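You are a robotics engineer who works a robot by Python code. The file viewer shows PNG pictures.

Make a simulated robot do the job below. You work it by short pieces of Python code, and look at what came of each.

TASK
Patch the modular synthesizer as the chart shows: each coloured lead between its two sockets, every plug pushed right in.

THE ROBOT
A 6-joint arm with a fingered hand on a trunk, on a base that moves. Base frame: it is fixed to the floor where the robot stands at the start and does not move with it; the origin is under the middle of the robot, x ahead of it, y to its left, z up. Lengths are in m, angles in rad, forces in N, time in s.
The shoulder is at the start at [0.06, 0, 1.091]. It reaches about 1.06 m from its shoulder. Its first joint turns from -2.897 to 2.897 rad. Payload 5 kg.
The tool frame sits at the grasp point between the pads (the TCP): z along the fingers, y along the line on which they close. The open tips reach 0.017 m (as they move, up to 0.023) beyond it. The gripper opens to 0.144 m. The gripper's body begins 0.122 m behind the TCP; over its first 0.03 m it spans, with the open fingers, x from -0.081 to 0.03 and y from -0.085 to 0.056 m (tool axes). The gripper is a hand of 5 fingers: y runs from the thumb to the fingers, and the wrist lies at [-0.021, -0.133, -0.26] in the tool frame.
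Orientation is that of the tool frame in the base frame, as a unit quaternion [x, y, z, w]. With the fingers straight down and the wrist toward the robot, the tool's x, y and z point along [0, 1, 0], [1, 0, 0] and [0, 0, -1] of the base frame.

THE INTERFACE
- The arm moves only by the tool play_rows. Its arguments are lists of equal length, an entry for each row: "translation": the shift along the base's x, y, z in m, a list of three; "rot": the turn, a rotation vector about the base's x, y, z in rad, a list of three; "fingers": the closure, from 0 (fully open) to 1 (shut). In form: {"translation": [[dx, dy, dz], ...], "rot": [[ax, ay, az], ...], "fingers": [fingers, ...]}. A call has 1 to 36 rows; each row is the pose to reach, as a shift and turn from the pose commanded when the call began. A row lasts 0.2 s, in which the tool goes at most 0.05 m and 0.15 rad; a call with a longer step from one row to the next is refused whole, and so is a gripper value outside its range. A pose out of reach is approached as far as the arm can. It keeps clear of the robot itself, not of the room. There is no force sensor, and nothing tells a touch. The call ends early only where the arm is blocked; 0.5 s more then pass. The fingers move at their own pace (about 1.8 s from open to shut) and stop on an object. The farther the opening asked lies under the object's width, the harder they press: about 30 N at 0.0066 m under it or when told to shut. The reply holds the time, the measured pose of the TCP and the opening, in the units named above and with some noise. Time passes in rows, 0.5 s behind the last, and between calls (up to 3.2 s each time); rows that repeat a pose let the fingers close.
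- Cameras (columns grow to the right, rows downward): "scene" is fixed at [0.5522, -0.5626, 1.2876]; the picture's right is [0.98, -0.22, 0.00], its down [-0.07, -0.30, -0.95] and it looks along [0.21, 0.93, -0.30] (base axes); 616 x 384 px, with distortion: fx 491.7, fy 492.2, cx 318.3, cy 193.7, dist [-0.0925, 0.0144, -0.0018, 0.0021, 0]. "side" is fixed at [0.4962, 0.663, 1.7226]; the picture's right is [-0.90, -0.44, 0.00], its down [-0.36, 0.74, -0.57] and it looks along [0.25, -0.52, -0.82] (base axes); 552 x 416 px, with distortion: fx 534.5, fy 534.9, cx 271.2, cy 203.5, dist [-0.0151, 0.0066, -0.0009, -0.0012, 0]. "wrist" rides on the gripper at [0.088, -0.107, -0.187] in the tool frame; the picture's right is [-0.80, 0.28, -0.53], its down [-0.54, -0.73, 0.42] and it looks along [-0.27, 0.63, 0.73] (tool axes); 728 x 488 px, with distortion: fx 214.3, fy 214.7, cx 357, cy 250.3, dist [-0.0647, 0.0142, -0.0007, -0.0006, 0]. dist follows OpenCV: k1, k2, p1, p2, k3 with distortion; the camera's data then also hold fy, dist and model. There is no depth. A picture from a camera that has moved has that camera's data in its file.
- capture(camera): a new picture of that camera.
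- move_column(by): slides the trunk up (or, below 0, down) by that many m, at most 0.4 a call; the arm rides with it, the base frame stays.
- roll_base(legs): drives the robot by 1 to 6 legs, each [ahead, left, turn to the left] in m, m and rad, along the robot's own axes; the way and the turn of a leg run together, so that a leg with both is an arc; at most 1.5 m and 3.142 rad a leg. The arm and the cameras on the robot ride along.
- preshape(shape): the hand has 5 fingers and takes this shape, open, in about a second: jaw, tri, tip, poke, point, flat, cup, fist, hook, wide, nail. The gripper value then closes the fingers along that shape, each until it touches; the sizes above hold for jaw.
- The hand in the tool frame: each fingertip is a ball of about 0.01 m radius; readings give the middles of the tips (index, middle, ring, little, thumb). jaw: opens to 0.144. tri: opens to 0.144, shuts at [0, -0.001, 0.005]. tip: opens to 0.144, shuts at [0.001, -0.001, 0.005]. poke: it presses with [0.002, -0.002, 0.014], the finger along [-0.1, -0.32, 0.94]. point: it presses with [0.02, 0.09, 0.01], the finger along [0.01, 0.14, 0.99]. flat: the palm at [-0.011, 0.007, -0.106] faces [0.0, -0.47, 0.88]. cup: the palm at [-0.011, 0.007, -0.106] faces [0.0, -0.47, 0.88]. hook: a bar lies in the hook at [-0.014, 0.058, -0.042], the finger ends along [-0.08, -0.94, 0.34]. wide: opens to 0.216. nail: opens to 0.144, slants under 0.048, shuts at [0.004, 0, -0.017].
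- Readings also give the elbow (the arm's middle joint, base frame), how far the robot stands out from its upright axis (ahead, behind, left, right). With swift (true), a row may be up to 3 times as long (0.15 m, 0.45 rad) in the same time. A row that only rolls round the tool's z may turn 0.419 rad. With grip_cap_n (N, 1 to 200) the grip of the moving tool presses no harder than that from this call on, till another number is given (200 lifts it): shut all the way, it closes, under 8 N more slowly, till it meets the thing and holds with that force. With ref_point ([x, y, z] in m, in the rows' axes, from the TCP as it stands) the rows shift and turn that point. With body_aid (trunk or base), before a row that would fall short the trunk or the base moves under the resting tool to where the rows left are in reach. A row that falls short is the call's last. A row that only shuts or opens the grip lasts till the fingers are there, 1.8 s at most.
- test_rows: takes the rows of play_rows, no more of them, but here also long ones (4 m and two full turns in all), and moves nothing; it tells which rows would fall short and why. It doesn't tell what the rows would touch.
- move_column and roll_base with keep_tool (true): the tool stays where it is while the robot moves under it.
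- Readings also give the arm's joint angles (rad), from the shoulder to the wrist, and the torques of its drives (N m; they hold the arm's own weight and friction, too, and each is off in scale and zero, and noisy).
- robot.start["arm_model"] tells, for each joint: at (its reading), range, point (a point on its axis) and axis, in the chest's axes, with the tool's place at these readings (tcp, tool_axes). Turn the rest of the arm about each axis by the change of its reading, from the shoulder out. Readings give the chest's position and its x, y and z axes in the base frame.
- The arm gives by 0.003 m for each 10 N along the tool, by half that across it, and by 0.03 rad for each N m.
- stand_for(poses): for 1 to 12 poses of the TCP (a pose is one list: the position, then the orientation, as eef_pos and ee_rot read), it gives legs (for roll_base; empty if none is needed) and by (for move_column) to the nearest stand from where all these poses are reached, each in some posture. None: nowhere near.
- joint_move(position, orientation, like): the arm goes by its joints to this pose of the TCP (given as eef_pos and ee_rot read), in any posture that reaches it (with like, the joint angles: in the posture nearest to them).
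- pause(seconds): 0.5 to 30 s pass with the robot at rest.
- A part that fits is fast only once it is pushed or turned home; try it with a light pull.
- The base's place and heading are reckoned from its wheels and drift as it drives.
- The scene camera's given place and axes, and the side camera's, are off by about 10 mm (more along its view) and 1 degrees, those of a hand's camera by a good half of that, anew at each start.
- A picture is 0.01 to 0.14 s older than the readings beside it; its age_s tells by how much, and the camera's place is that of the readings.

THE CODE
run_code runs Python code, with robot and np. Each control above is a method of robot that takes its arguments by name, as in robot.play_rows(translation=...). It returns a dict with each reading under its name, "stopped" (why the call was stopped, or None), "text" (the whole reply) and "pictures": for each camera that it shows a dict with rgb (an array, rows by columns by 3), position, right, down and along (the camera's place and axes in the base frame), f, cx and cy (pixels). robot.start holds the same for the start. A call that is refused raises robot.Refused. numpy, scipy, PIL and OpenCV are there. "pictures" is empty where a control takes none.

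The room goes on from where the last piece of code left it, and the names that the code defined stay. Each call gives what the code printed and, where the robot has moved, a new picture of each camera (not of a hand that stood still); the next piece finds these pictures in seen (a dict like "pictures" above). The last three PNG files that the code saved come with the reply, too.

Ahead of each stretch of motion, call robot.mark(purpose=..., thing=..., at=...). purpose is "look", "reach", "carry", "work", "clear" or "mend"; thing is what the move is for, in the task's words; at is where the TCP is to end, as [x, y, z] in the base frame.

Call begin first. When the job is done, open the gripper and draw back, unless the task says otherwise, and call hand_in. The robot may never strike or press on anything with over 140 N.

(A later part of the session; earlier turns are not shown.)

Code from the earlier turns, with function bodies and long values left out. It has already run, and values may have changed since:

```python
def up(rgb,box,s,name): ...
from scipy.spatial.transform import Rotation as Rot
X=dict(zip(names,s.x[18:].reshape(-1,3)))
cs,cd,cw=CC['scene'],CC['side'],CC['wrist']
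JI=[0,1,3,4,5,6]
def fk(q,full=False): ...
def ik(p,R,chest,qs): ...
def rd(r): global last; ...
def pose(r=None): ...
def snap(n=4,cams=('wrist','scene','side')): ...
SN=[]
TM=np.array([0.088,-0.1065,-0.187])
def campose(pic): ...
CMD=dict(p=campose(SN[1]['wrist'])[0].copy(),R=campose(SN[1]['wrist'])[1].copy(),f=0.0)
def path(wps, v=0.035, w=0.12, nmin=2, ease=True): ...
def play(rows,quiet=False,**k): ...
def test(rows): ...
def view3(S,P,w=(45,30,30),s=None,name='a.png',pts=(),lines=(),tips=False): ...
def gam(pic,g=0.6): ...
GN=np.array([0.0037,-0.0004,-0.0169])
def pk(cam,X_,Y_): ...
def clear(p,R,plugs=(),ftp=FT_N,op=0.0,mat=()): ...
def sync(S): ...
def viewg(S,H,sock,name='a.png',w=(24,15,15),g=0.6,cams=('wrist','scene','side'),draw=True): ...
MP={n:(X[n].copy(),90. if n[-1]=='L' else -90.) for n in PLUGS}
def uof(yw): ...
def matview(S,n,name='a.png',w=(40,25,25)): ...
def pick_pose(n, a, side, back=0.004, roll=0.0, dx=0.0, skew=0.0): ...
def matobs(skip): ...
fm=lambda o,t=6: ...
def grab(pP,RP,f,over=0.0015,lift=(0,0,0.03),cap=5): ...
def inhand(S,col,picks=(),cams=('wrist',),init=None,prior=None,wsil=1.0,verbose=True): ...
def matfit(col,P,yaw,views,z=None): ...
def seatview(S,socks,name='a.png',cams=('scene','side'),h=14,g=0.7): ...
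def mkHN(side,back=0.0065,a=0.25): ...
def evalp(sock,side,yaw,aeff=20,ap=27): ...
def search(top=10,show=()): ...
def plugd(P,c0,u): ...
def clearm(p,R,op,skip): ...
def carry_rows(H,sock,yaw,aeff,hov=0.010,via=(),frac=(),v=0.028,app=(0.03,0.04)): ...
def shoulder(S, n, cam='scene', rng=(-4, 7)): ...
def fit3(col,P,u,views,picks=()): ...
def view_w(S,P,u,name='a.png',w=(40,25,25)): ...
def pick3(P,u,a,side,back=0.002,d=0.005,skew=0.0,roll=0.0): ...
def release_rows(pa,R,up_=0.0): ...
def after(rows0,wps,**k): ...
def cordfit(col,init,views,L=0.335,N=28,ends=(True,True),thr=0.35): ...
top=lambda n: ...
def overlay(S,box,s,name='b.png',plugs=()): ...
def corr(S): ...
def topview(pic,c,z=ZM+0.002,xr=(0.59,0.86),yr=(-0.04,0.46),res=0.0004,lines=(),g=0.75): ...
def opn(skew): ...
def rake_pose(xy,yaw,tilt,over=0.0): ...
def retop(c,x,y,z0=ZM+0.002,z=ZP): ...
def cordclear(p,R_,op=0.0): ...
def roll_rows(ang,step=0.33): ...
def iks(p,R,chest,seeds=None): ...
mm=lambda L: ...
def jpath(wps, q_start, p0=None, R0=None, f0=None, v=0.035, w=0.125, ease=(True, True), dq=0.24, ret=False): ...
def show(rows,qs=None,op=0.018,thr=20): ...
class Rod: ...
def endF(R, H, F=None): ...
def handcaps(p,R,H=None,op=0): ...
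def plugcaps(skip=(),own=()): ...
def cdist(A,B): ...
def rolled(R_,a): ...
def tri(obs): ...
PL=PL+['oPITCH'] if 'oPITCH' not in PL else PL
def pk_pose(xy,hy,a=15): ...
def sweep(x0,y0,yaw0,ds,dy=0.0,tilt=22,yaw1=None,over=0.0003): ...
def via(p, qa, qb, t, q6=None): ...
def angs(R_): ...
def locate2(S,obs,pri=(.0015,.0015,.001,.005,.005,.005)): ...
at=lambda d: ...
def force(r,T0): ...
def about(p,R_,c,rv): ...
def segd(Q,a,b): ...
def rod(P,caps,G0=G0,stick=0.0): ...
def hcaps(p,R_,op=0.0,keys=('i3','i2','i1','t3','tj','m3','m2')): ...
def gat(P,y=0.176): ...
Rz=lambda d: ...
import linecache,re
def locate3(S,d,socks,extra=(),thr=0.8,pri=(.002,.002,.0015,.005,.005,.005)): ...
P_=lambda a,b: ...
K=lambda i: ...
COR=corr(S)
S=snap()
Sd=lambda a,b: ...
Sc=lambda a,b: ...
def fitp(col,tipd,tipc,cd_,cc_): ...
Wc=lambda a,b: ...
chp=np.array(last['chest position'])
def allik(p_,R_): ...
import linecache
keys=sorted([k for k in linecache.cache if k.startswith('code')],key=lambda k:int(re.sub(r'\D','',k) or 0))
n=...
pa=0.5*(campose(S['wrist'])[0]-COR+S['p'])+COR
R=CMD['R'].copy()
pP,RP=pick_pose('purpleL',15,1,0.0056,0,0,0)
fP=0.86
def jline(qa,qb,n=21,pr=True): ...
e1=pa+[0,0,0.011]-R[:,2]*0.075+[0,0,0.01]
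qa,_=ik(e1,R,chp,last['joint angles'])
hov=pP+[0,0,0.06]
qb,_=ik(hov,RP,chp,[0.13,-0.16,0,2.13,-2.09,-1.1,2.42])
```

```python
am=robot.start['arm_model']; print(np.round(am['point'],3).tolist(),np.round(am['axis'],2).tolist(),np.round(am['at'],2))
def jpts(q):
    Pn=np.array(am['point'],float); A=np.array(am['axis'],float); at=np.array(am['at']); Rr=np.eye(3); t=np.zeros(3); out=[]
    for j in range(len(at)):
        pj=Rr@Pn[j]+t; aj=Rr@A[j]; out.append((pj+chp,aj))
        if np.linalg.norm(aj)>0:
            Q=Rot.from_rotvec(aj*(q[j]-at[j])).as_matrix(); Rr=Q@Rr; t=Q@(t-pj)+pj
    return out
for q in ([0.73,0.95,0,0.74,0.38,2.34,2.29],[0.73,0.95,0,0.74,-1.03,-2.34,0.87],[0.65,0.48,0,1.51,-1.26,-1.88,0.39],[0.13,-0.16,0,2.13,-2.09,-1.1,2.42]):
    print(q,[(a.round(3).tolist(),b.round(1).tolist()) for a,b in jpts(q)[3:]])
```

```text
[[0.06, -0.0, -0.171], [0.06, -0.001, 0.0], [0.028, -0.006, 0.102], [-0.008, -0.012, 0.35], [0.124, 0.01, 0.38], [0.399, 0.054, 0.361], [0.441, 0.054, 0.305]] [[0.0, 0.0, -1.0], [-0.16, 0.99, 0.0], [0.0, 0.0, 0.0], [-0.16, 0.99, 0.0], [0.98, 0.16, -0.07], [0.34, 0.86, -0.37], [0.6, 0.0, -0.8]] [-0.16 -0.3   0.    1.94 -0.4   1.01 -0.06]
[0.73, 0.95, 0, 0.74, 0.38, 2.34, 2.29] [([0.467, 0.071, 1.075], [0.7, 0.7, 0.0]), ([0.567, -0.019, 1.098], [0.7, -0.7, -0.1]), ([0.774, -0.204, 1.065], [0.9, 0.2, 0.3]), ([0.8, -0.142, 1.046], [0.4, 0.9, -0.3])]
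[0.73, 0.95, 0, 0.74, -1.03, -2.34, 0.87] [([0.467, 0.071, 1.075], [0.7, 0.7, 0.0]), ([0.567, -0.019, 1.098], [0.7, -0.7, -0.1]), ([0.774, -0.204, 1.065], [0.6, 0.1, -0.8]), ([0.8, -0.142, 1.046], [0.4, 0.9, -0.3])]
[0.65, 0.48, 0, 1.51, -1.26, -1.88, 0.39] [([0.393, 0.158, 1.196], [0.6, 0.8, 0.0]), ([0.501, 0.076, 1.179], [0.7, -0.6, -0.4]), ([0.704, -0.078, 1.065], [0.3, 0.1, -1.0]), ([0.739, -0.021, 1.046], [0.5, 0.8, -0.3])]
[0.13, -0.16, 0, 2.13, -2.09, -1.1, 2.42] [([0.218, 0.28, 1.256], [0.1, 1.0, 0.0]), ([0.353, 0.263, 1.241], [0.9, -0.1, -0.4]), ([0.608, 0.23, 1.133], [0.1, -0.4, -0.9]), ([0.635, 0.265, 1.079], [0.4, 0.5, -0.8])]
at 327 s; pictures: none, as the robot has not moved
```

```python
rel_=release_rows(pa,R); e0=rel_[-1][0]
hov=pP+[0,0,0.024]; qa,_=ik(e0,R,chp,last['joint angles']); qb,_=ik(hov,RP,chp,[0.13,-0.16,0,2.13,-2.09,-1.1,2.42])
w=[(e0-R[:,2]*0.035+[0,-0.002,0],R,0.87)]
for p_,t in (((0.845,0.025,1.0),0.08),((0.80,0.03,1.02),0.25),((0.775,0.11,1.045),0.5),((0.75,0.23,1.05),0.72),((0.70,0.345,0.985),0.9)):
    a,R_,q=via(np.array(p_),qa,qb,t); w.append((a,R_,fP,q)); print(angs(R_),q.round(2))
w+=[(hov+[0.001,-0.002,0.015],RP,fP,qb),(hov,RP,fP,qb)]
rows,qs=jpath(w,qa,*rel_[-1],v=[0.015,0.03,0.04,0.04,0.04,0.04,0.028,0.01],w=0.14,ease=(False,True),dq=0.27,ret=True)
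def detJ(q):
    p_,R_,pts=fk(q,True); J=[]
    for j in JI: qq=q.copy(); qq[j]+=1e-5; p2,R2=fk(qq); J.append(np.r_[(p2-p_)/1e-5,Rot.from_matrix(R2@R_.T).as_rotvec()/1e-5])
    return np.linalg.det(np.array(J))
show(rows,qs,thr=25); print([round(detJ(q),3) for q in qs]); print([(p_+R_@TM).round(2).tolist() for p_,R_,_ in rows[::3]])
```

```text
yaw 113 tilt -55 roll -22 [0.71 0.42 0.   1.25 0.24 1.9  2.42]
yaw 163 tilt -7 roll -60 [ 0.48  0.03  0.    1.61 -0.19  1.34  2.44]
yaw -94 tilt 67 roll -26 [ 0.23 -0.4   0.    2.23 -0.83  0.51  2.45]
yaw -51 tilt 58 roll 14 [ 0.3  -0.57  0.    2.44 -1.39 -0.22  2.47]
yaw 2 tilt 26 roll 17 [ 0.26 -0.45  0.    2.3  -1.85 -0.82  2.48]
0 [0.914 0.052 0.976] 0.88 [0.7  0.8  0.93 0.44 2.21 2.39] 0 {'green': (4.2, 'i3'), 'orange': (13.0, 'i3')} {}
1 [0.901 0.043 0.982] 0.87 [0.72 0.77 0.96 0.41 2.23 2.36] 0 {'green': (19.4, 'i3'), 'orange': (24.5, 'i3')} {}
2 [0.882 0.043 0.988] 0.87 [0.73 0.67 1.05 0.36 2.17 2.38] 0 {} {}
3 [0.868 0.038 0.994] 0.86 [0.72 0.57 1.13 0.31 2.06 2.4 ] 0 {} {}
4 [0.853 0.03  0.999] 0.86 [0.72 0.47 1.21 0.27 1.96 2.42] 0 {} {}
5 [0.839 0.022 1.   ] 0.86 [0.71 0.39 1.28 0.22 1.86 2.43] 0 {} {}
6 [0.827 0.019 1.   ] 0.86 [0.68 0.32 1.34 0.16 1.77 2.43] 0 {} {}
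7 [0.819 0.02  1.002] 0.86 [0.65 0.26 1.39 0.09 1.69 2.43] 0 {} {}
8 [0.814 0.023 1.004] 0.86 [0.61 0.2  1.44 0.03 1.61 2.43] 0 {} {}
9 [0.81  0.027 1.008] 0.86 [ 0.57  0.14  1.49 -0.04  1.53  2.43] 0 {} {}
10 [0.806 0.03  1.013] 0.86 [ 0.53  0.09  1.54 -0.1   1.45  2.43] 0 {} {}
11 [0.802 0.03  1.018] 0.86 [ 0.49  0.04  1.59 -0.17  1.36  2.44] 0 {} {}
12 [0.796 0.03  1.023] 0.86 [ 0.46 -0.01  1.65 -0.24  1.28  2.44] 0 {} {}
13 [0.791 0.032 1.027] 0.86 [ 0.42 -0.06  1.72 -0.3   1.19  2.44] 0 {} {}
14 [0.786 0.038 1.029] 0.86 [ 0.39 -0.12  1.79 -0.37  1.1   2.44] 0 {} {}
15 [0.782 0.046 1.03 ] 0.86 [ 0.35 -0.17  1.87 -0.44  1.02  2.44] 0 {} {}
16 [0.779 0.056 1.03 ] 0.86 [ 0.32 -0.21  1.94 -0.5   0.93  2.44] 0 {} {}
17 [0.777 0.067 1.031] 0.86 [ 0.29 -0.26  2.01 -0.57  0.84  2.45] 0 {} {}
18 [0.775 0.079 1.032] 0.86 [ 0.26 -0.3   2.08 -0.64  0.76  2.45] 0 {} {}
19 [0.774 0.091 1.035] 0.86 [ 0.24 -0.34  2.14 -0.7   0.67  2.45] 0 {} {}
20 [0.774 0.102 1.039] 0.86 [ 0.23 -0.38  2.19 -0.77  0.58  2.45] 0 {} {}
21 [0.775 0.112 1.047] 0.86 [ 0.23 -0.41  2.23 -0.84  0.49  2.45] 0 {} {}
22 [0.775 0.122 1.054] 0.86 [ 0.23 -0.44  2.27 -0.92  0.4   2.46] 0 {} {}
23 [0.772 0.133 1.06 ] 0.86 [ 0.24 -0.47  2.31 -0.99  0.3   2.46] 0 {} {}
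24 [0.769 0.147 1.063] 0.86 [ 0.26 -0.5   2.35 -1.06  0.2   2.46] 0 {} {}
25 [0.765 0.162 1.063] 0.86 [ 0.27 -0.52  2.38 -1.14  0.1   2.46] 0 {} {}
26 [0.76  0.18  1.061] 0.86 [ 0.28 -0.54  2.41 -1.21  0.01  2.46] 0 {} {}
27 [0.756 0.199 1.057] 0.86 [ 0.29 -0.56  2.43 -1.29 -0.09  2.47] 0 {} {}
28 [0.752 0.22  1.052] 0.86 [ 0.3  -0.57  2.44 -1.36 -0.18  2.47] 0 {} {}
29 [0.748 0.243 1.047] 0.86 [ 0.3  -0.57  2.44 -1.43 -0.27  2.47] 0 {} {}
30 [0.743 0.264 1.04 ] 0.86 [ 0.3  -0.56  2.43 -1.5  -0.36  2.47] 0 {} {}
31 [0.738 0.285 1.032] 0.86 [ 0.3  -0.55  2.42 -1.57 -0.45  2.47] 0 {} {}
32 [0.731 0.303 1.023] 0.86 [ 0.29 -0.53  2.4  -1.63 -0.53  2.48] 0 {} {}
33 [0.724 0.319 1.013] 0.86 [ 0.28 -0.51  2.37 -1.7  -0.62  2.48] 0 {} {}
34 [0.714 0.332 1.001] 0.86 [ 0.28 -0.49  2.34 -1.77 -0.71  2.48] 0 {} {}
35 [0.703 0.343 0.989] 0.86 [ 0.27 -0.46  2.31 -1.83 -0.79  2.48] 0 {} {}
36 [0.693 0.351 0.976] 0.86 [ 0.25 -0.42  2.28 -1.89 -0.88  2.49] 0 {} {}
37 [0.686 0.36  0.964] 0.86 [ 0.23 -0.37  2.23 -1.95 -0.96  2.5 ] 0 {} {}
38 [0.68  0.367 0.951] 0.86 [ 0.2  -0.31  2.17 -2.01 -1.04  2.51] 0 {} {}
39 [0.674 0.372 0.939] 0.86 [ 0.16 -0.25  2.11 -2.06 -1.12  2.52] 0 {} {}
40 [0.67  0.376 0.924] 0.86 [ 0.13 -0.18  2.06 -2.11 -1.19  2.52] 0 {} {}
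41 [0.67  0.378 0.914] 0.86 [ 0.13 -0.18  2.08 -2.1  -1.16  2.5 ] 0 {} {}
42 [0.67  0.378 0.911] 0.86 [ 0.13 -0.18  2.09 -2.1  -1.15  2.49] 0 {} {}
[np.float64(0.04), np.float64(0.041), np.float64(0.045), np.float64(0.049), np.float64(0.052), np.float64(0.054), np.float64(0.055), np.float64(0.055), np.float64(0.054), np.float64(0.053), np.float64(0.051), np.float64(0.049), np.float64(0.047), np.float64(0.044), np.float64(0.04), np.float64(0.037), np.float64(0.033), np.float64(0.029), np.float64(0.025), np.float64(0.021), np.float64(0.017), np.float64(0.014), np.float64(0.011), np.float64(0.008), np.float64(0.005), np.float64(0.002), np.float64(0.0), np.float64(-0.002), np.float64(-0.004), np.float64(-0.006), np.float64(-0.008), np.float64(-0.01), np.float64(-0.012), np.float64(-0.014), np.float64(-0.017), np.float64(-0.019), np.float64(-0.022), np.float64(-0.025), np.float64(-0.029), np.float64(-0.033), np.float64(-0.037), np.float64(-0.036), np.float64(-0.036)]
[[0.77, -0.13, 0.97], [0.72, -0.14, 1.03], [0.68, -0.13, 1.1], [0.67, -0.08, 1.16], [0.67, -0.04, 1.21], [0.66, 0.02, 1.23], [0.65, 0.09, 1.23], [0.64, 0.15, 1.23], [0.61, 0.2, 1.22], [0.58, 0.25, 1.2], [0.56, 0.29, 1.18], [0.55, 0.32, 1.16], [0.54, 0.34, 1.15], [0.55, 0.34, 1.13], [0.56, 0.35, 1.11]]
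at 327 s; pictures: none, as the robot has not moved
```

```python
A=rel_+rows[:24]; test(A)
robot.mark(purpose='clear',thing='orange plug in AMP: SOUND',at=rows[2][0].tolist())
r=play(A[:7],quiet=True)
robot.mark(purpose='reach',thing='purple lead, second plug',at=pP.tolist())
r=play(A[7:])
pj,Rj,_=rows[29]
r=rd(robot.joint_move(position=pj.tolist(),orientation=Rot.from_matrix(Rj).as_quat().tolist(),like=qs[29].tolist())); print(r['stopped'],r['clock'],r['joint angles'],r['chest position'],pose()[0],pj)
CMD.update(p=pj.copy(),R=Rj.copy())
if r['joint angles'][5]<0:
    r=play(rows[30:])
S=snap(5)
print({n:(shoulder(S,n,'scene'),shoulder(S,n,'side')) for n in PL})
seatview(S,['iASOUND','iCUTOFF','oCURVE','iFSOUND'],name='b.png')
matview(S,'purpleL',w=(30,25,25))
```

```text
every row is in reach
fingertips at the last pose, as now bent (base frame): [[0.765, 0.116, 1.071], [0.693, 0.12, 1.077], [0.675, 0.124, 1.061], [0.662, 0.127, 1.049], [0.755, 0.141, 1.07]]
t 333.2 rows 21 pos [0.7742 0.1344 1.06  ] err mm [1.8 1.1 0.4] rot err [-0.003  0.002  0.004] open 0.0204 idx [ 0.0043  0.0208 -0.0159] thumb [ 0.0036 -0.0208 -0.018 ] q [0.251, -0.464, 0.0, 2.313, -0.986, 0.291, 2.454] chest [0.1767, 0.2788, 0.9004]
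Traceback (most recent call last):
  File "code233", line 7, in <module>
    r=rd(robot.joint_move(position=pj.tolist(),orientation=Rot.from_matrix(Rj).as_quat().tolist(),like=qs[29].tolist())); print(r['stopped'],r['clock'],r['joint angles'],r['chest position'],pose()[0],pj)
         ~~~~~~~~~~~~~~~~^^^^^^^^^^^^^^^^^^^^^^^^^^^^^^^^^^^^^^^^^^^^^^^^^^^^^^^^^^^^^^^^^^^^^^^^^^^^^^^^^^^^^^^^^^^^^^
Refused: it found no way there; nothing moved
at 333 s; pictures: scene, wrist, side
```

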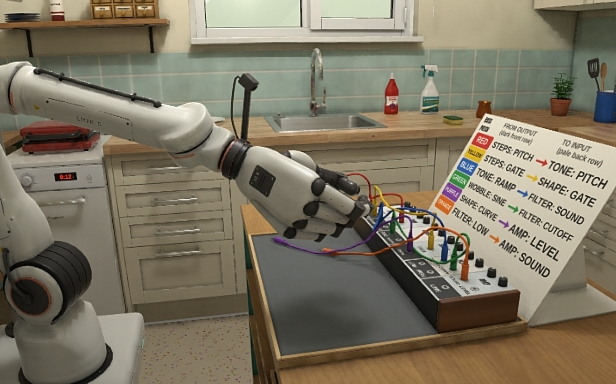

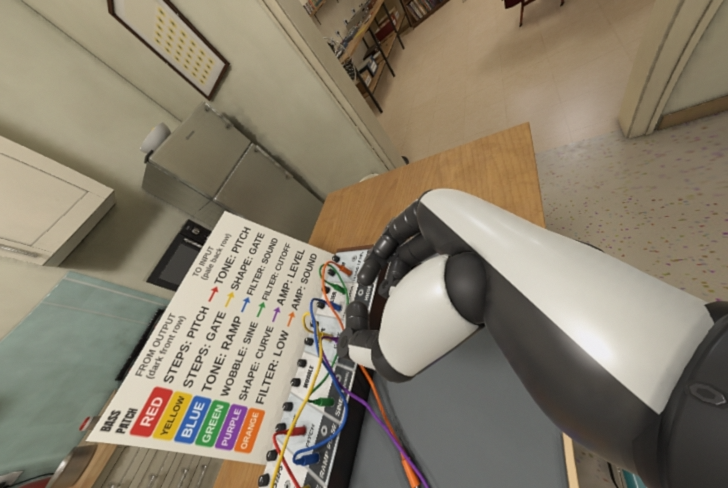

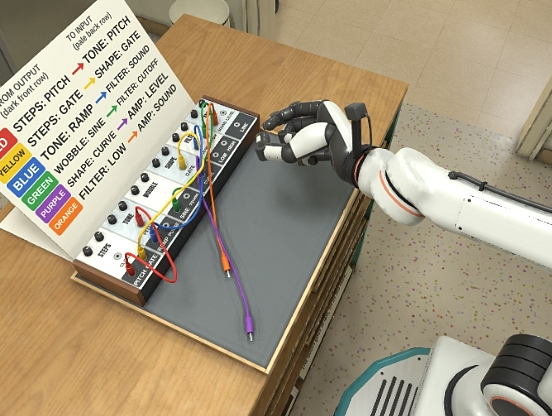

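```python
S=snap(5); SV=S
print({n:(shoulder(S,n,'scene'),shoulder(S,n,'side')) for n in PL})
seatview(S,['iASOUND','iCUTOFF','oCURVE','iFSOUND','iGATE'],name='b.png')
up(gam(S['scene'],0.7),(350,170,510,310),9,'a.png')
qn=np.array(last['joint angles'])
for k in (33,36): print(k); jline(qn,qs[k],7)
test(rows[24:])
```

```text
{'iCUTOFF': ((-4.0, 12.4), (1.25, 14.3)), 'oSINE': ((0.75, 14.0), (0.75, 19.9)), 'iFSOUND': ((0.75, 6.8), (1.25, 6.6)), 'oRAMP': ((-4.0, 3.1), (1.5, 19.7)), 'iGATE': ((-0.5, 17.3), (0.25, 7.5)), 'iPITCH': ((6.75, 46.6), (0.5, 8.3)), 'oGATE': ((0.0, 7.6), (1.5, 19.1)), 'oPITCH': ((0.25, 21.9), (1.75, 24.9)), 'oCURVE': ((-1.25, 18.0), (-3.75, 14.2)), 'iASOUND': ((0.0, 18.0), (-0.5, 6.5))}
33
0.0 [0.773 0.131 1.059] yaw -82 tilt 69 roll -13 cam [0.62 0.18 1.23] wr [0.51 0.21 1.16] {} {}
0.17 [0.782 0.158 1.074] yaw -73 tilt 68 roll -4 cam [0.62 0.21 1.23] wr [0.51 0.21 1.16] {} {}
0.33 [0.785 0.19  1.08 ] yaw -64 tilt 66 roll 5 cam [0.61 0.24 1.23] wr [0.5  0.21 1.16] {} {}
0.5 [0.782 0.226 1.077] yaw -53 tilt 61 roll 12 cam [0.6  0.27 1.22] wr [0.5  0.21 1.15] {} {}
0.67 [0.77  0.261 1.064] yaw -41 tilt 54 roll 18 cam [0.59 0.29 1.2 ] wr [0.5  0.21 1.15] {} {}
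0.83 [0.751 0.293 1.042] yaw -29 tilt 46 roll 21 cam [0.57 0.31 1.19] wr [0.49 0.2  1.15] {} {}
1.0 [0.724 0.319 1.013] yaw -15 tilt 37 roll 21 cam [0.55 0.32 1.16] wr [0.49 0.2  1.15] {} {}
36
0.0 [0.773 0.131 1.059] yaw -82 tilt 69 roll -13 cam [0.62 0.18 1.23] wr [0.51 0.21 1.16] {} {}
0.17 [0.79  0.169 1.08 ] yaw -70 tilt 68 roll -1 cam [0.62 0.22 1.23] wr [0.51 0.21 1.16] {} {}
0.33 [0.796 0.215 1.087] yaw -57 tilt 64 roll 9 cam [0.62 0.26 1.23] wr [0.51 0.21 1.16] {} {}
0.5 [0.79  0.263 1.077] yaw -42 tilt 56 roll 17 cam [0.61 0.29 1.22] wr [0.52 0.21 1.16] {} {}
0.67 [0.77  0.306 1.053] yaw -26 tilt 45 roll 21 cam [0.59 0.32 1.2 ] wr [0.52 0.21 1.16] {} {}
0.83 [0.737 0.337 1.017] yaw -8 tilt 34 roll 21 cam [0.56 0.33 1.17] wr [0.52 0.21 1.16] {} {}
1.0 [0.693 0.351 0.976] yaw 8 tilt 23 roll 15 cam [0.54 0.34 1.15] wr [0.52 0.21 1.16] {} {}
would fall short: row 1, 2, 3, 4, 5, 6, 7, 8, 9, 10, 11, 12, 13, 14, 15, 16, 17, 18, 19 (row 1: the arm would meet the robot's body; short by 0.006 m and 0.052 rad; another posture of the arm reaches the last pose; with body_aid the robot looks for a place from which the rows are in reach)
fingertips at the last pose, as now bent (base frame): [[0.688, 0.388, 0.928], [0.683, 0.35, 0.973], [0.694, 0.327, 0.978], [0.702, 0.311, 0.983], [0.655, 0.364, 0.93]]
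at 333 s; pictures: scene, wrist, side, b.png, a.png
```

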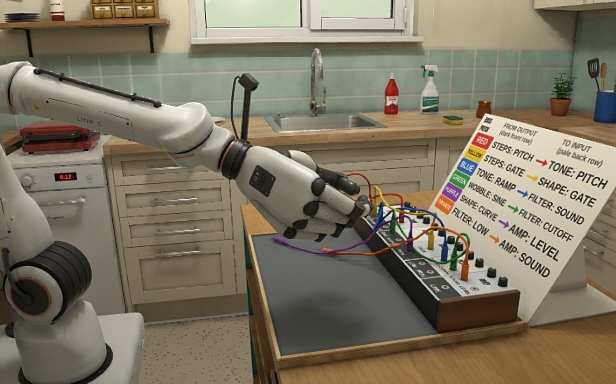

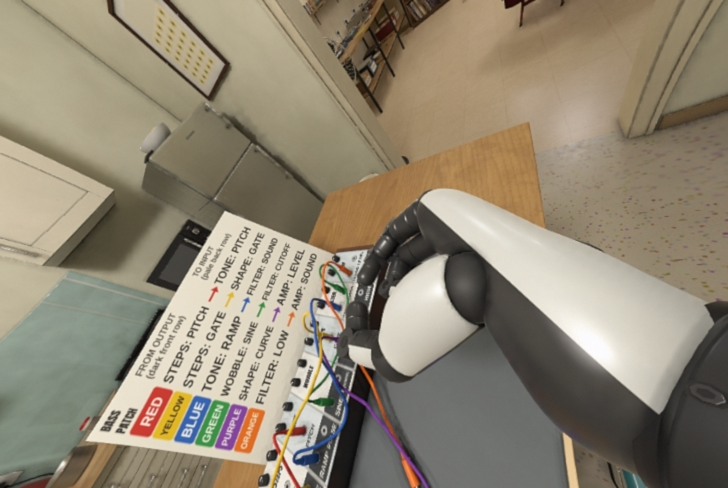

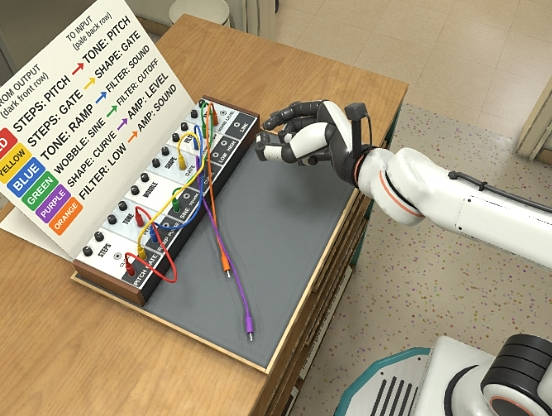

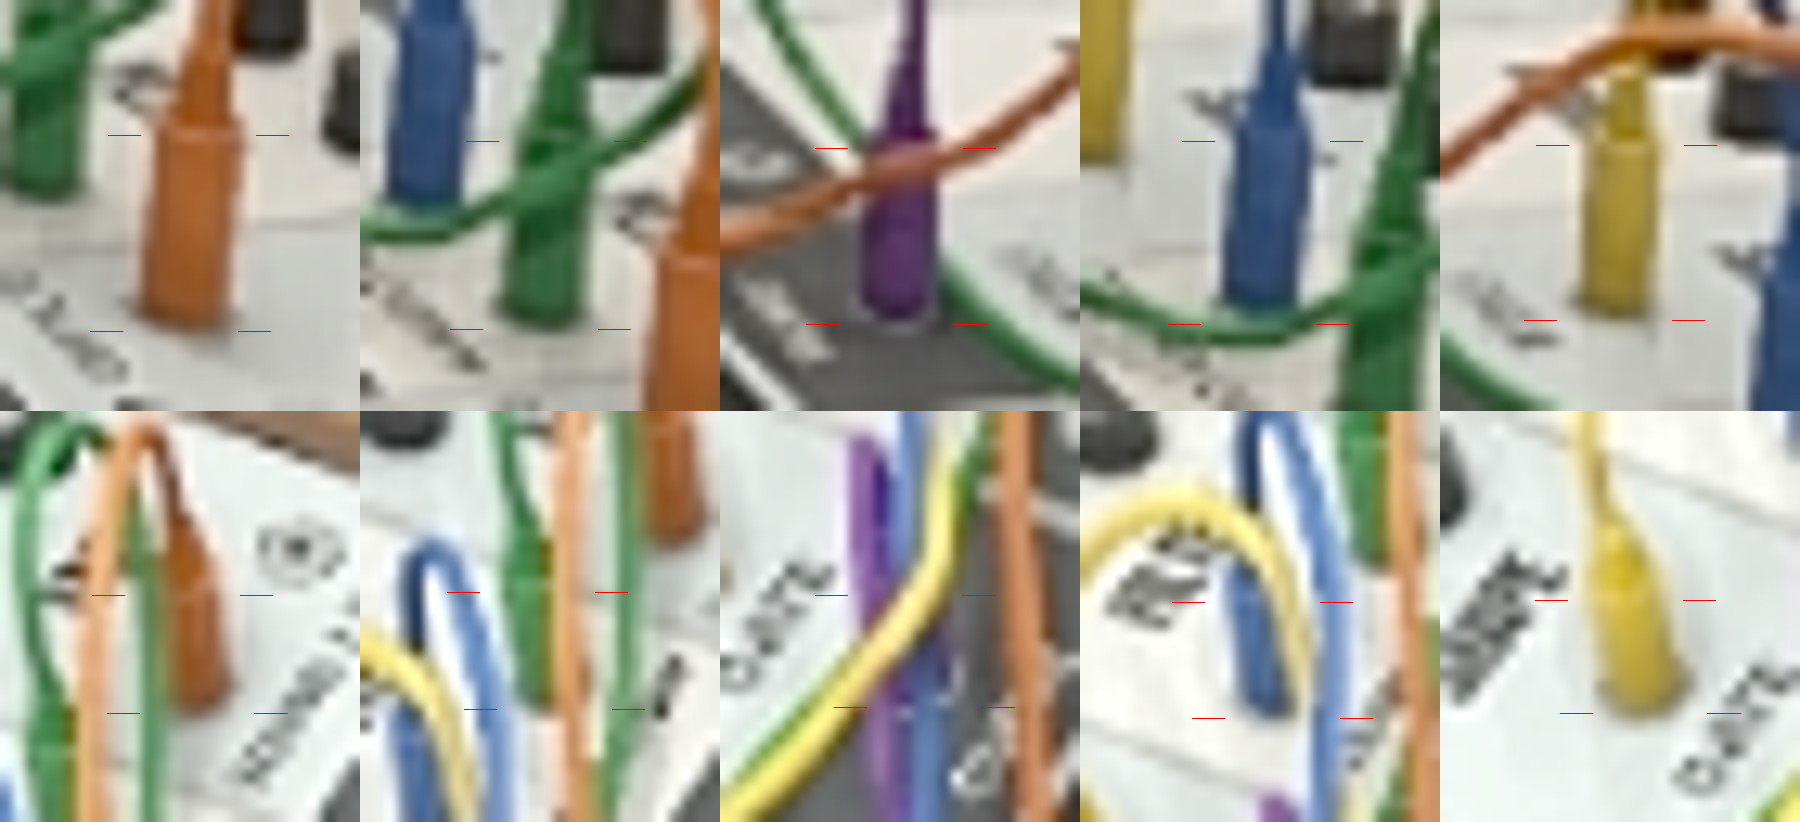

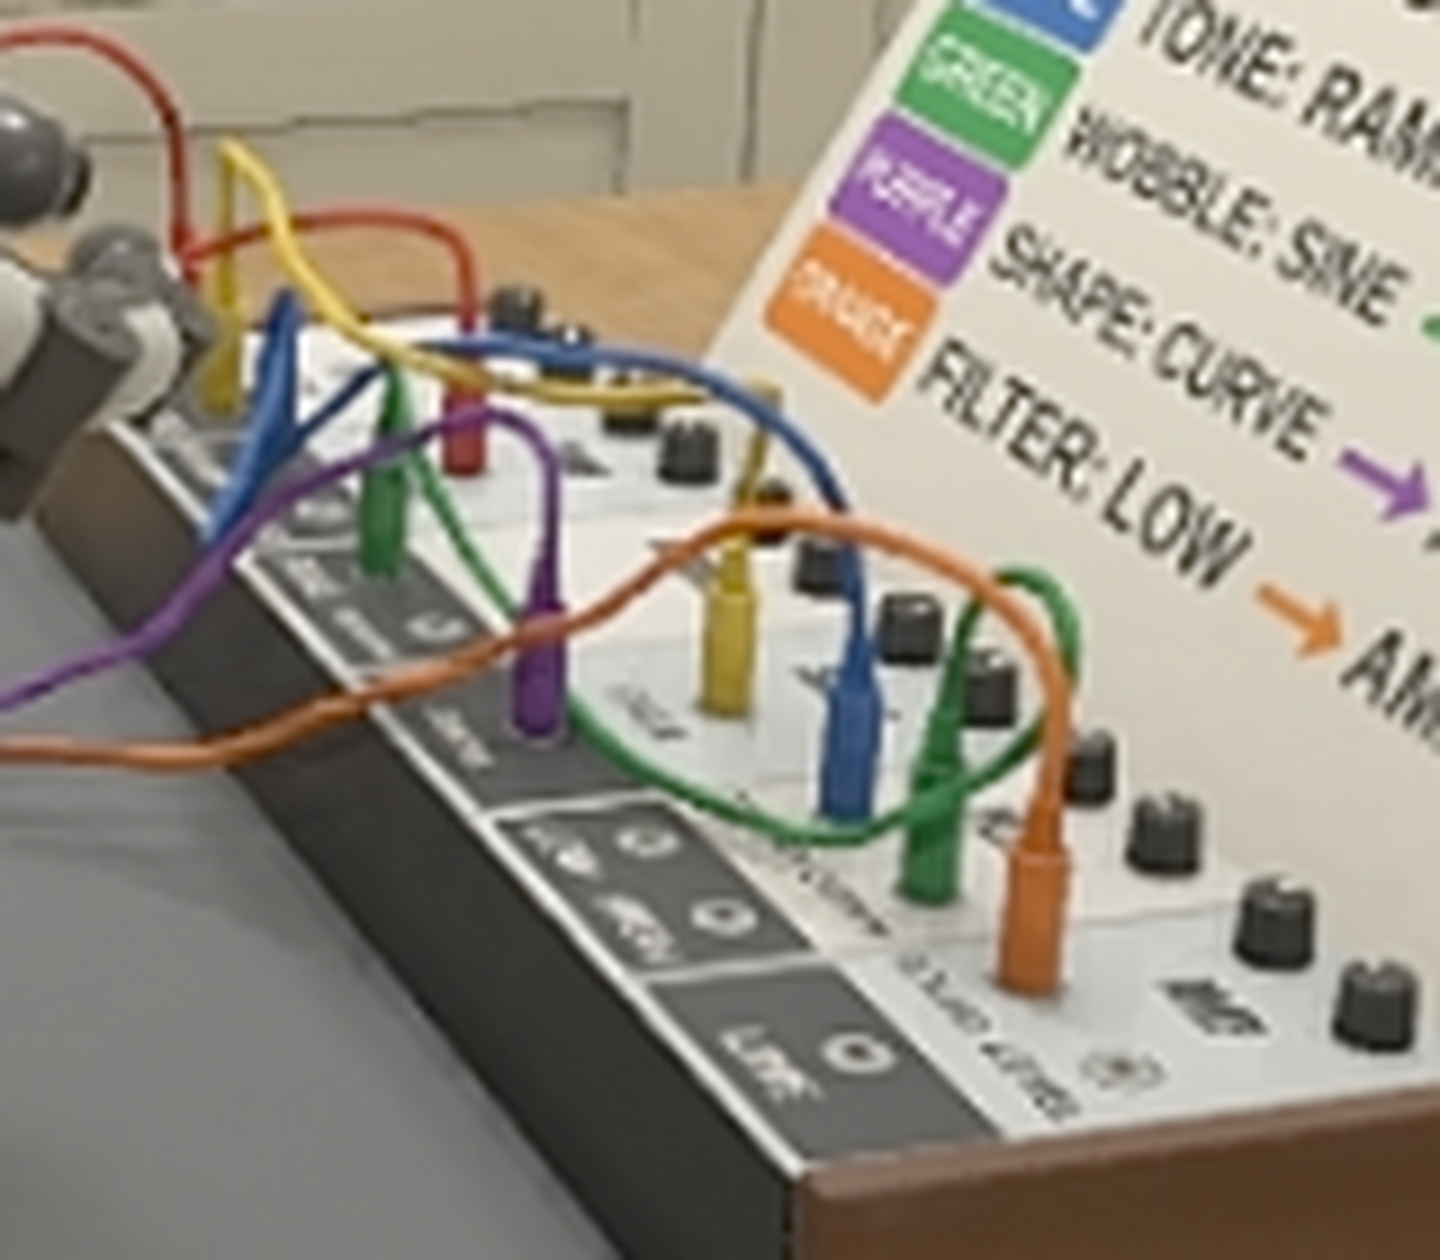

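```python
pj=pP+[0.004,-0.008,0.065]; qj,e=ik(pj,RP,chp,qb); print(qj.round(2),e); jline(qn,qj,11)
rr=[(fk(qn+(qj-qn)*t)[0]+chp,fk(qn+(qj-qn)*t)[1],fP) for t in np.linspace(0,1,24)[1:]]; test(rr)
```

```text
[ 0.15 -0.19  0.    2.   -2.1  -1.26  2.59] 2.943456026235349e-14
0.0 [0.773 0.131 1.059] yaw -82 tilt 69 roll -13 cam [0.62 0.18 1.23] wr [0.51 0.21 1.16] {} {}
0.1 [0.797 0.164 1.083] yaw -72 tilt 69 roll -4 cam [0.63 0.21 1.24] wr [0.52 0.21 1.16] {} {}
0.2 [0.813 0.203 1.099] yaw -62 tilt 67 roll 4 cam [0.64 0.24 1.24] wr [0.53 0.21 1.17] {} {}
0.3 [0.822 0.246 1.105] yaw -51 tilt 64 roll 11 cam [0.64 0.27 1.24] wr [0.54 0.21 1.17] {} {}
0.4 [0.821 0.288 1.101] yaw -39 tilt 58 roll 17 cam [0.63 0.3  1.24] wr [0.55 0.21 1.18] {} {}
0.5 [0.812 0.326 1.088] yaw -26 tilt 50 roll 20 cam [0.63 0.32 1.23] wr [0.56 0.21 1.18] {} {}
0.6 [0.796 0.358 1.066] yaw -13 tilt 42 roll 21 cam [0.62 0.34 1.21] wr [0.57 0.21 1.19] {} {}
0.7 [0.772 0.379 1.039] yaw 1 tilt 33 roll 19 cam [0.6  0.35 1.2 ] wr [0.58 0.22 1.19] {} {}
0.8 [0.742 0.389 1.009] yaw 13 tilt 26 roll 15 cam [0.59 0.35 1.18] wr [0.59 0.22 1.19] {} {}
0.9 [0.709 0.386 0.979] yaw 24 tilt 20 roll 8 cam [0.58 0.35 1.17] wr [0.6  0.22 1.2 ] {} {}
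1.0 [0.674 0.37  0.952] yaw 34 tilt 15 roll 0 cam [0.56 0.34 1.16] wr [0.61 0.22 1.2 ] {} {}
every row is in reach
fingertips at the last pose, as now bent (base frame): [[0.692, 0.38, 0.969], [0.687, 0.342, 1.014], [0.698, 0.319, 1.019], [0.706, 0.303, 1.024], [0.659, 0.356, 0.971]]
at 333 s; pictures: scene, wrist, side
```

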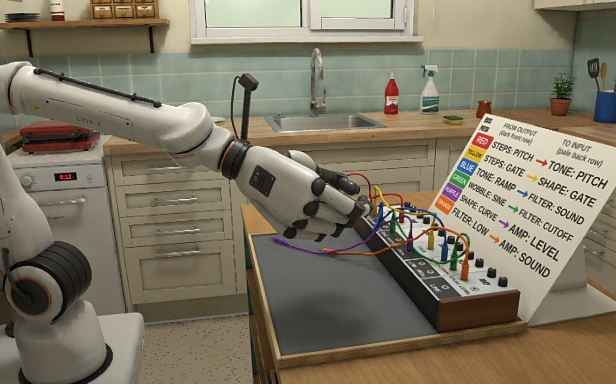

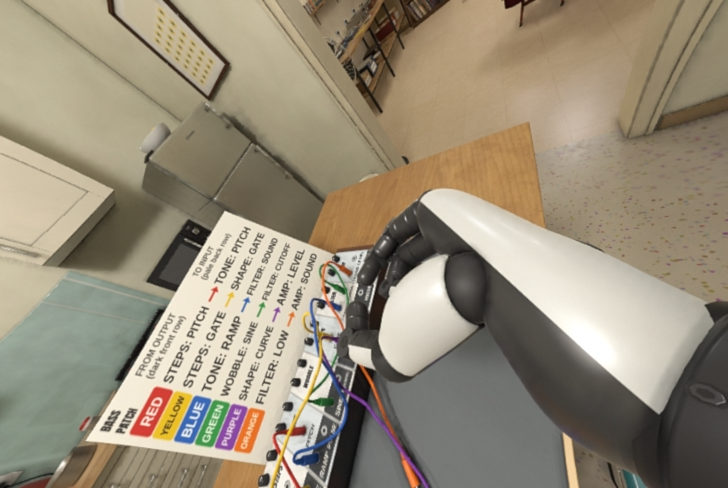

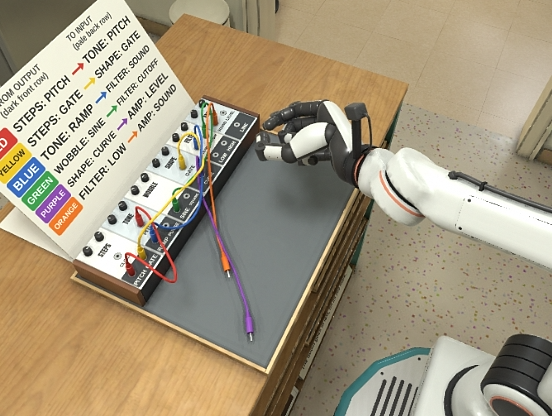

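```python
robot.mark(purpose='reach',thing='purple lead, second plug',at=pP.tolist())
r=rd(robot.joint_move(position=pj.tolist(),orientation=Rot.from_matrix(RP).as_quat().tolist(),like=qj.tolist())); print(r['stopped'],r['clock'],r['joint angles'],r['chest position'],pose()[0],pj)
CMD.update(p=pj.copy(),R=RP.copy())
if r['joint angles'][5]<0:
    r=play(path([(hov,RP,fP)],v=0.02))
S=snap(5)
matview(S,'purpleL',w=(30,25,25))
```

```text
None 337.0 [0.154, -0.188, 0.0, 1.993, -2.103, -1.265, 2.59] [0.1771, 0.279, 0.9004] [0.6727 0.3691 0.9529] [0.6736 0.3697 0.9521]
t 338.5 rows 5 pos [0.6692 0.3774 0.9118] err mm [-0.4 -0.3  0.7] rot err [ 0.003  0.001 -0.004] open 0.0203 idx [ 0.0043  0.0208 -0.0159] thumb [ 0.0036 -0.0208 -0.018 ] q [0.136, -0.182, 0.0, 2.086, -2.101, -1.161, 2.496] chest [0.1771, 0.279, 0.9004]
at 338 s; pictures: scene, wrist, side, a.png
```

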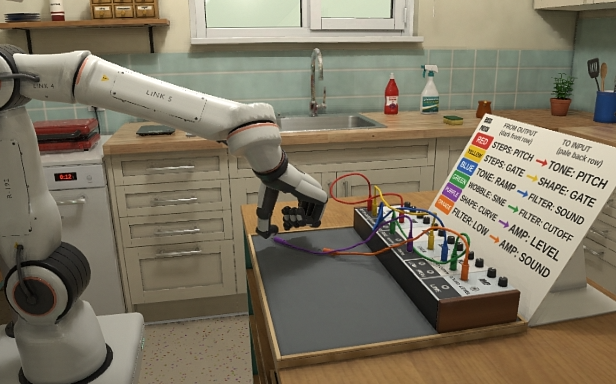

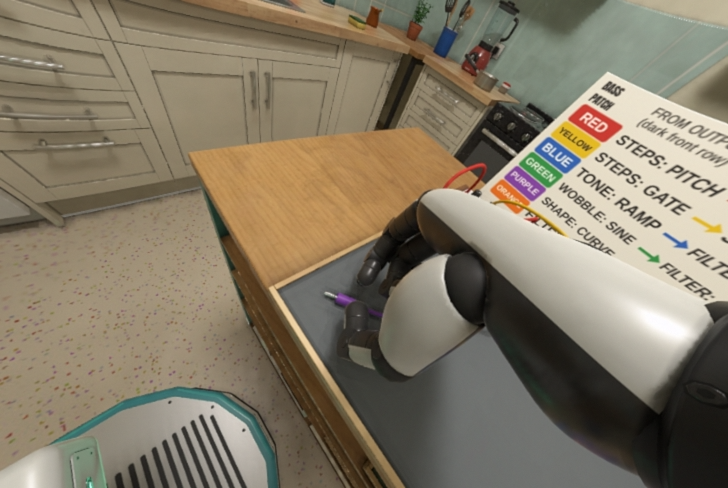

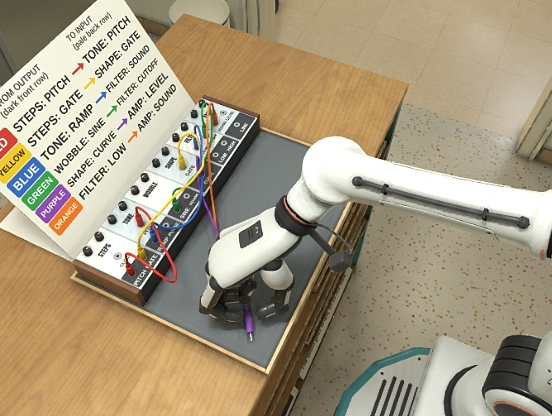

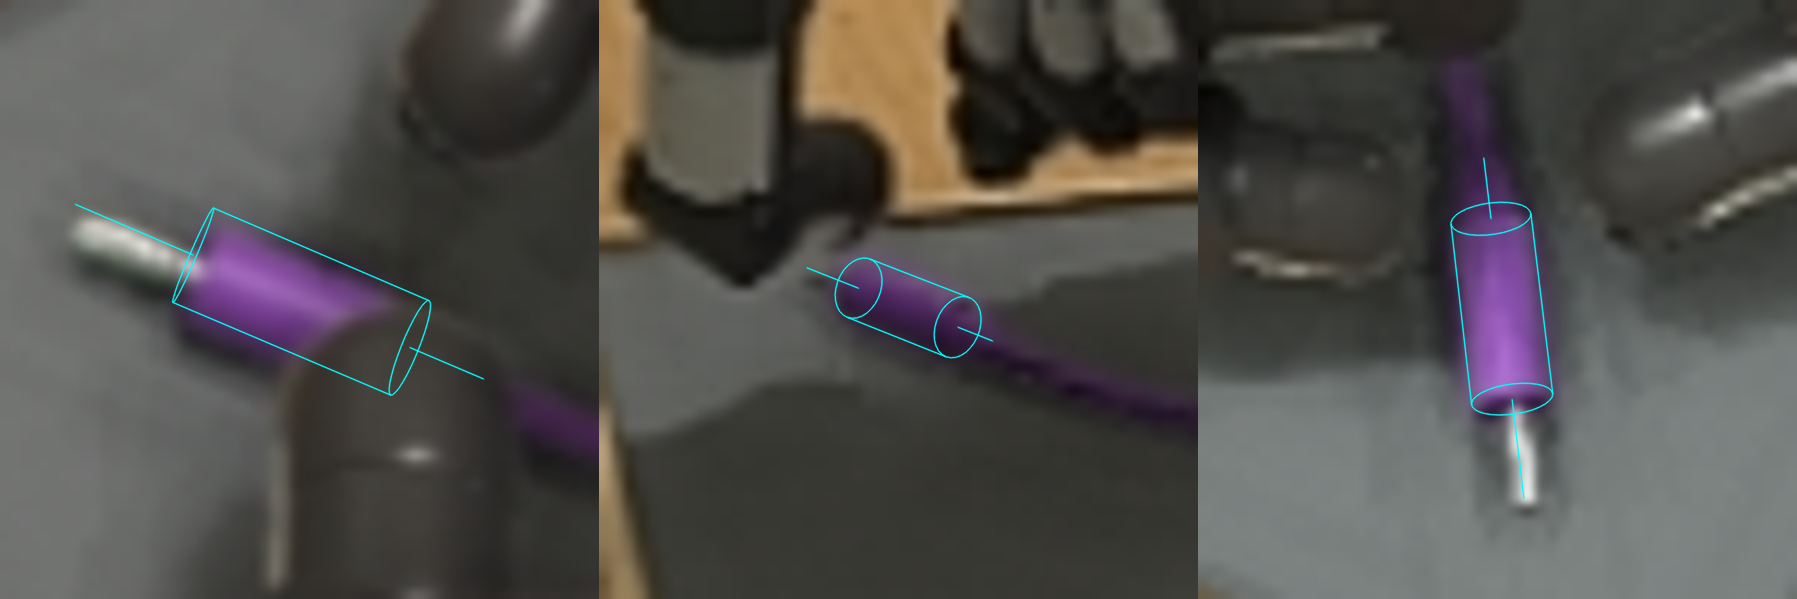

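```python
o=matfit('purple',*MP['purpleL'],[(S['scene'],cs),(S['side'],cd)]); print(o); MP['purpleL']=(o[0],o[1])
Pp,yp=MP['purpleL']
ob=[(Pp+uof(yp)*.027,pk('wrist',68,227),0.5,'pt'),(Pp+uof(yp)*.013,pk('wrist',191,273),0.4,'ps')]
locate2(S,ob,pri=(.002,.002,.0012,.004,.004,.004)); p,R_=campose(S['wrist']); print((p-CMD['p'])*1e3)
view3(S,p+R_@GN,w=(30,25,25),tips=True,name='b.png')
```

```text
(array([0.6668, 0.3813, 0.8987]), 123.74912181384936, 0.0701266860537789)
locate [ 1.7  1.4  0.2  0.2  0.  -0.4] sd [0.6 0.5 1.2 4.  4.  4. ] {'pt': [0.3, -0.4], 'ps': [-0.1, 0.1]}
[ 0.742  -1.028   1.1217]
at 338 s; pictures: b.png
```

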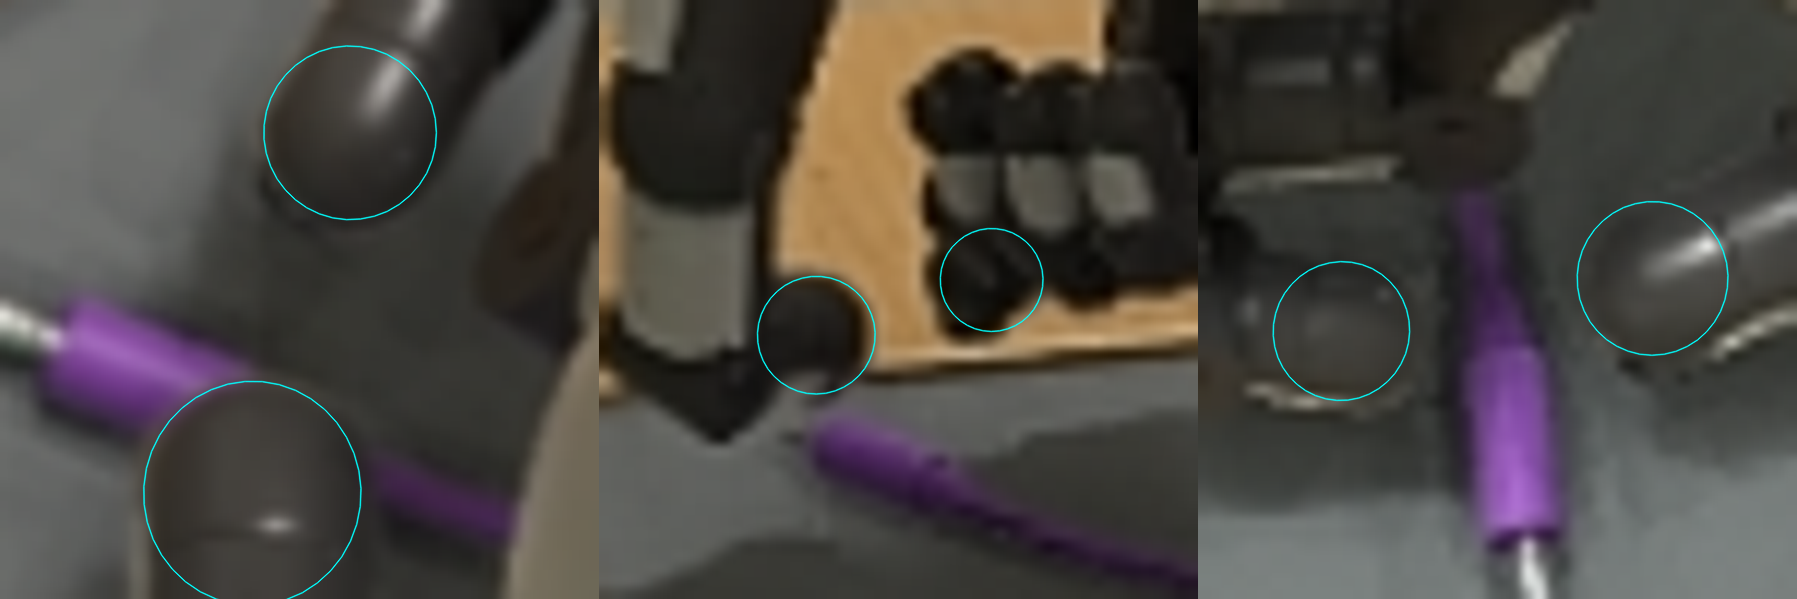

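```python
pP,RP=pick_pose('purpleL',15,1,0.0058,0,0,0)
sync(S)
L=grab(pP,RP,fP,over=0.0018)
r=play([(CMD['p'],CMD['R'],1.0)]*2,grip_cap_n=15,quiet=True)
s='iLEVEL'
robot.mark(purpose='carry',thing='purple lead, second plug, to AMP: LEVEL',at=(X[s]+[0,0,0.04]).tolist())
p=CMD['p'].copy()
L=[(p+np.array([0.001*k*k,-0.005*k*k,0.034*k]),RP,1.0) for k in (0.15,0.4,0.7,1.0)]
r=play(L)
S=snap(5)
H=inhand(S,'purple',cams=('wrist',),init=(np.array([.007,-.0019,-.009]),np.array([.965,0.0,.26])))
viewg(S,H,s,w=(24,16,18))
```

```text
t 340.2 rows 6 pos [0.6708 0.3799 0.8854] err mm [0.9 2.5 0.1] rot err [ 0.    -0.005 -0.001] open 0.0204 idx [ 0.0043  0.0208 -0.0159] thumb [ 0.0041 -0.0207 -0.0172] q [0.131, -0.164, 0.0, 2.136, -2.091, -1.087, 2.412] chest [0.1769, 0.279, 0.9004]
 torques [0.62, -14.04, -0.23, -15.89, 1.4, 0.81, -0.02]
t 340.9 rows 1 pos [0.6709 0.3794 0.8858] err mm [1.  2.  0.5] rot err [-0.002 -0.006 -0.002] open 0.0093 idx [ 0.0058  0.0131 -0.0149] thumb [ 0.0028 -0.0159 -0.0177] q [0.131, -0.164, 0.0, 2.136, -2.091, -1.087, 2.412] chest [0.1769, 0.2789, 0.9004]
t 343.1 rows 4 pos [0.6691 0.3716 0.9192] err mm [-1.8 -0.8 -0.1] rot err [-0.002 -0.006  0.001] open 0.0027 idx [ 0.0051  0.0098 -0.0153] thumb [ 0.0034 -0.0137 -0.0186] q [0.148, -0.19, 0.0, 2.077, -2.1, -1.176, 2.498] chest [0.177, 0.279, 0.9004]
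centre [ 7.3 -1.7 -8.4] a 23.5 b 1.9 tip [32.  -0.8  2.4] pick res []
at 343 s; pictures: scene, wrist, side, a.png
```

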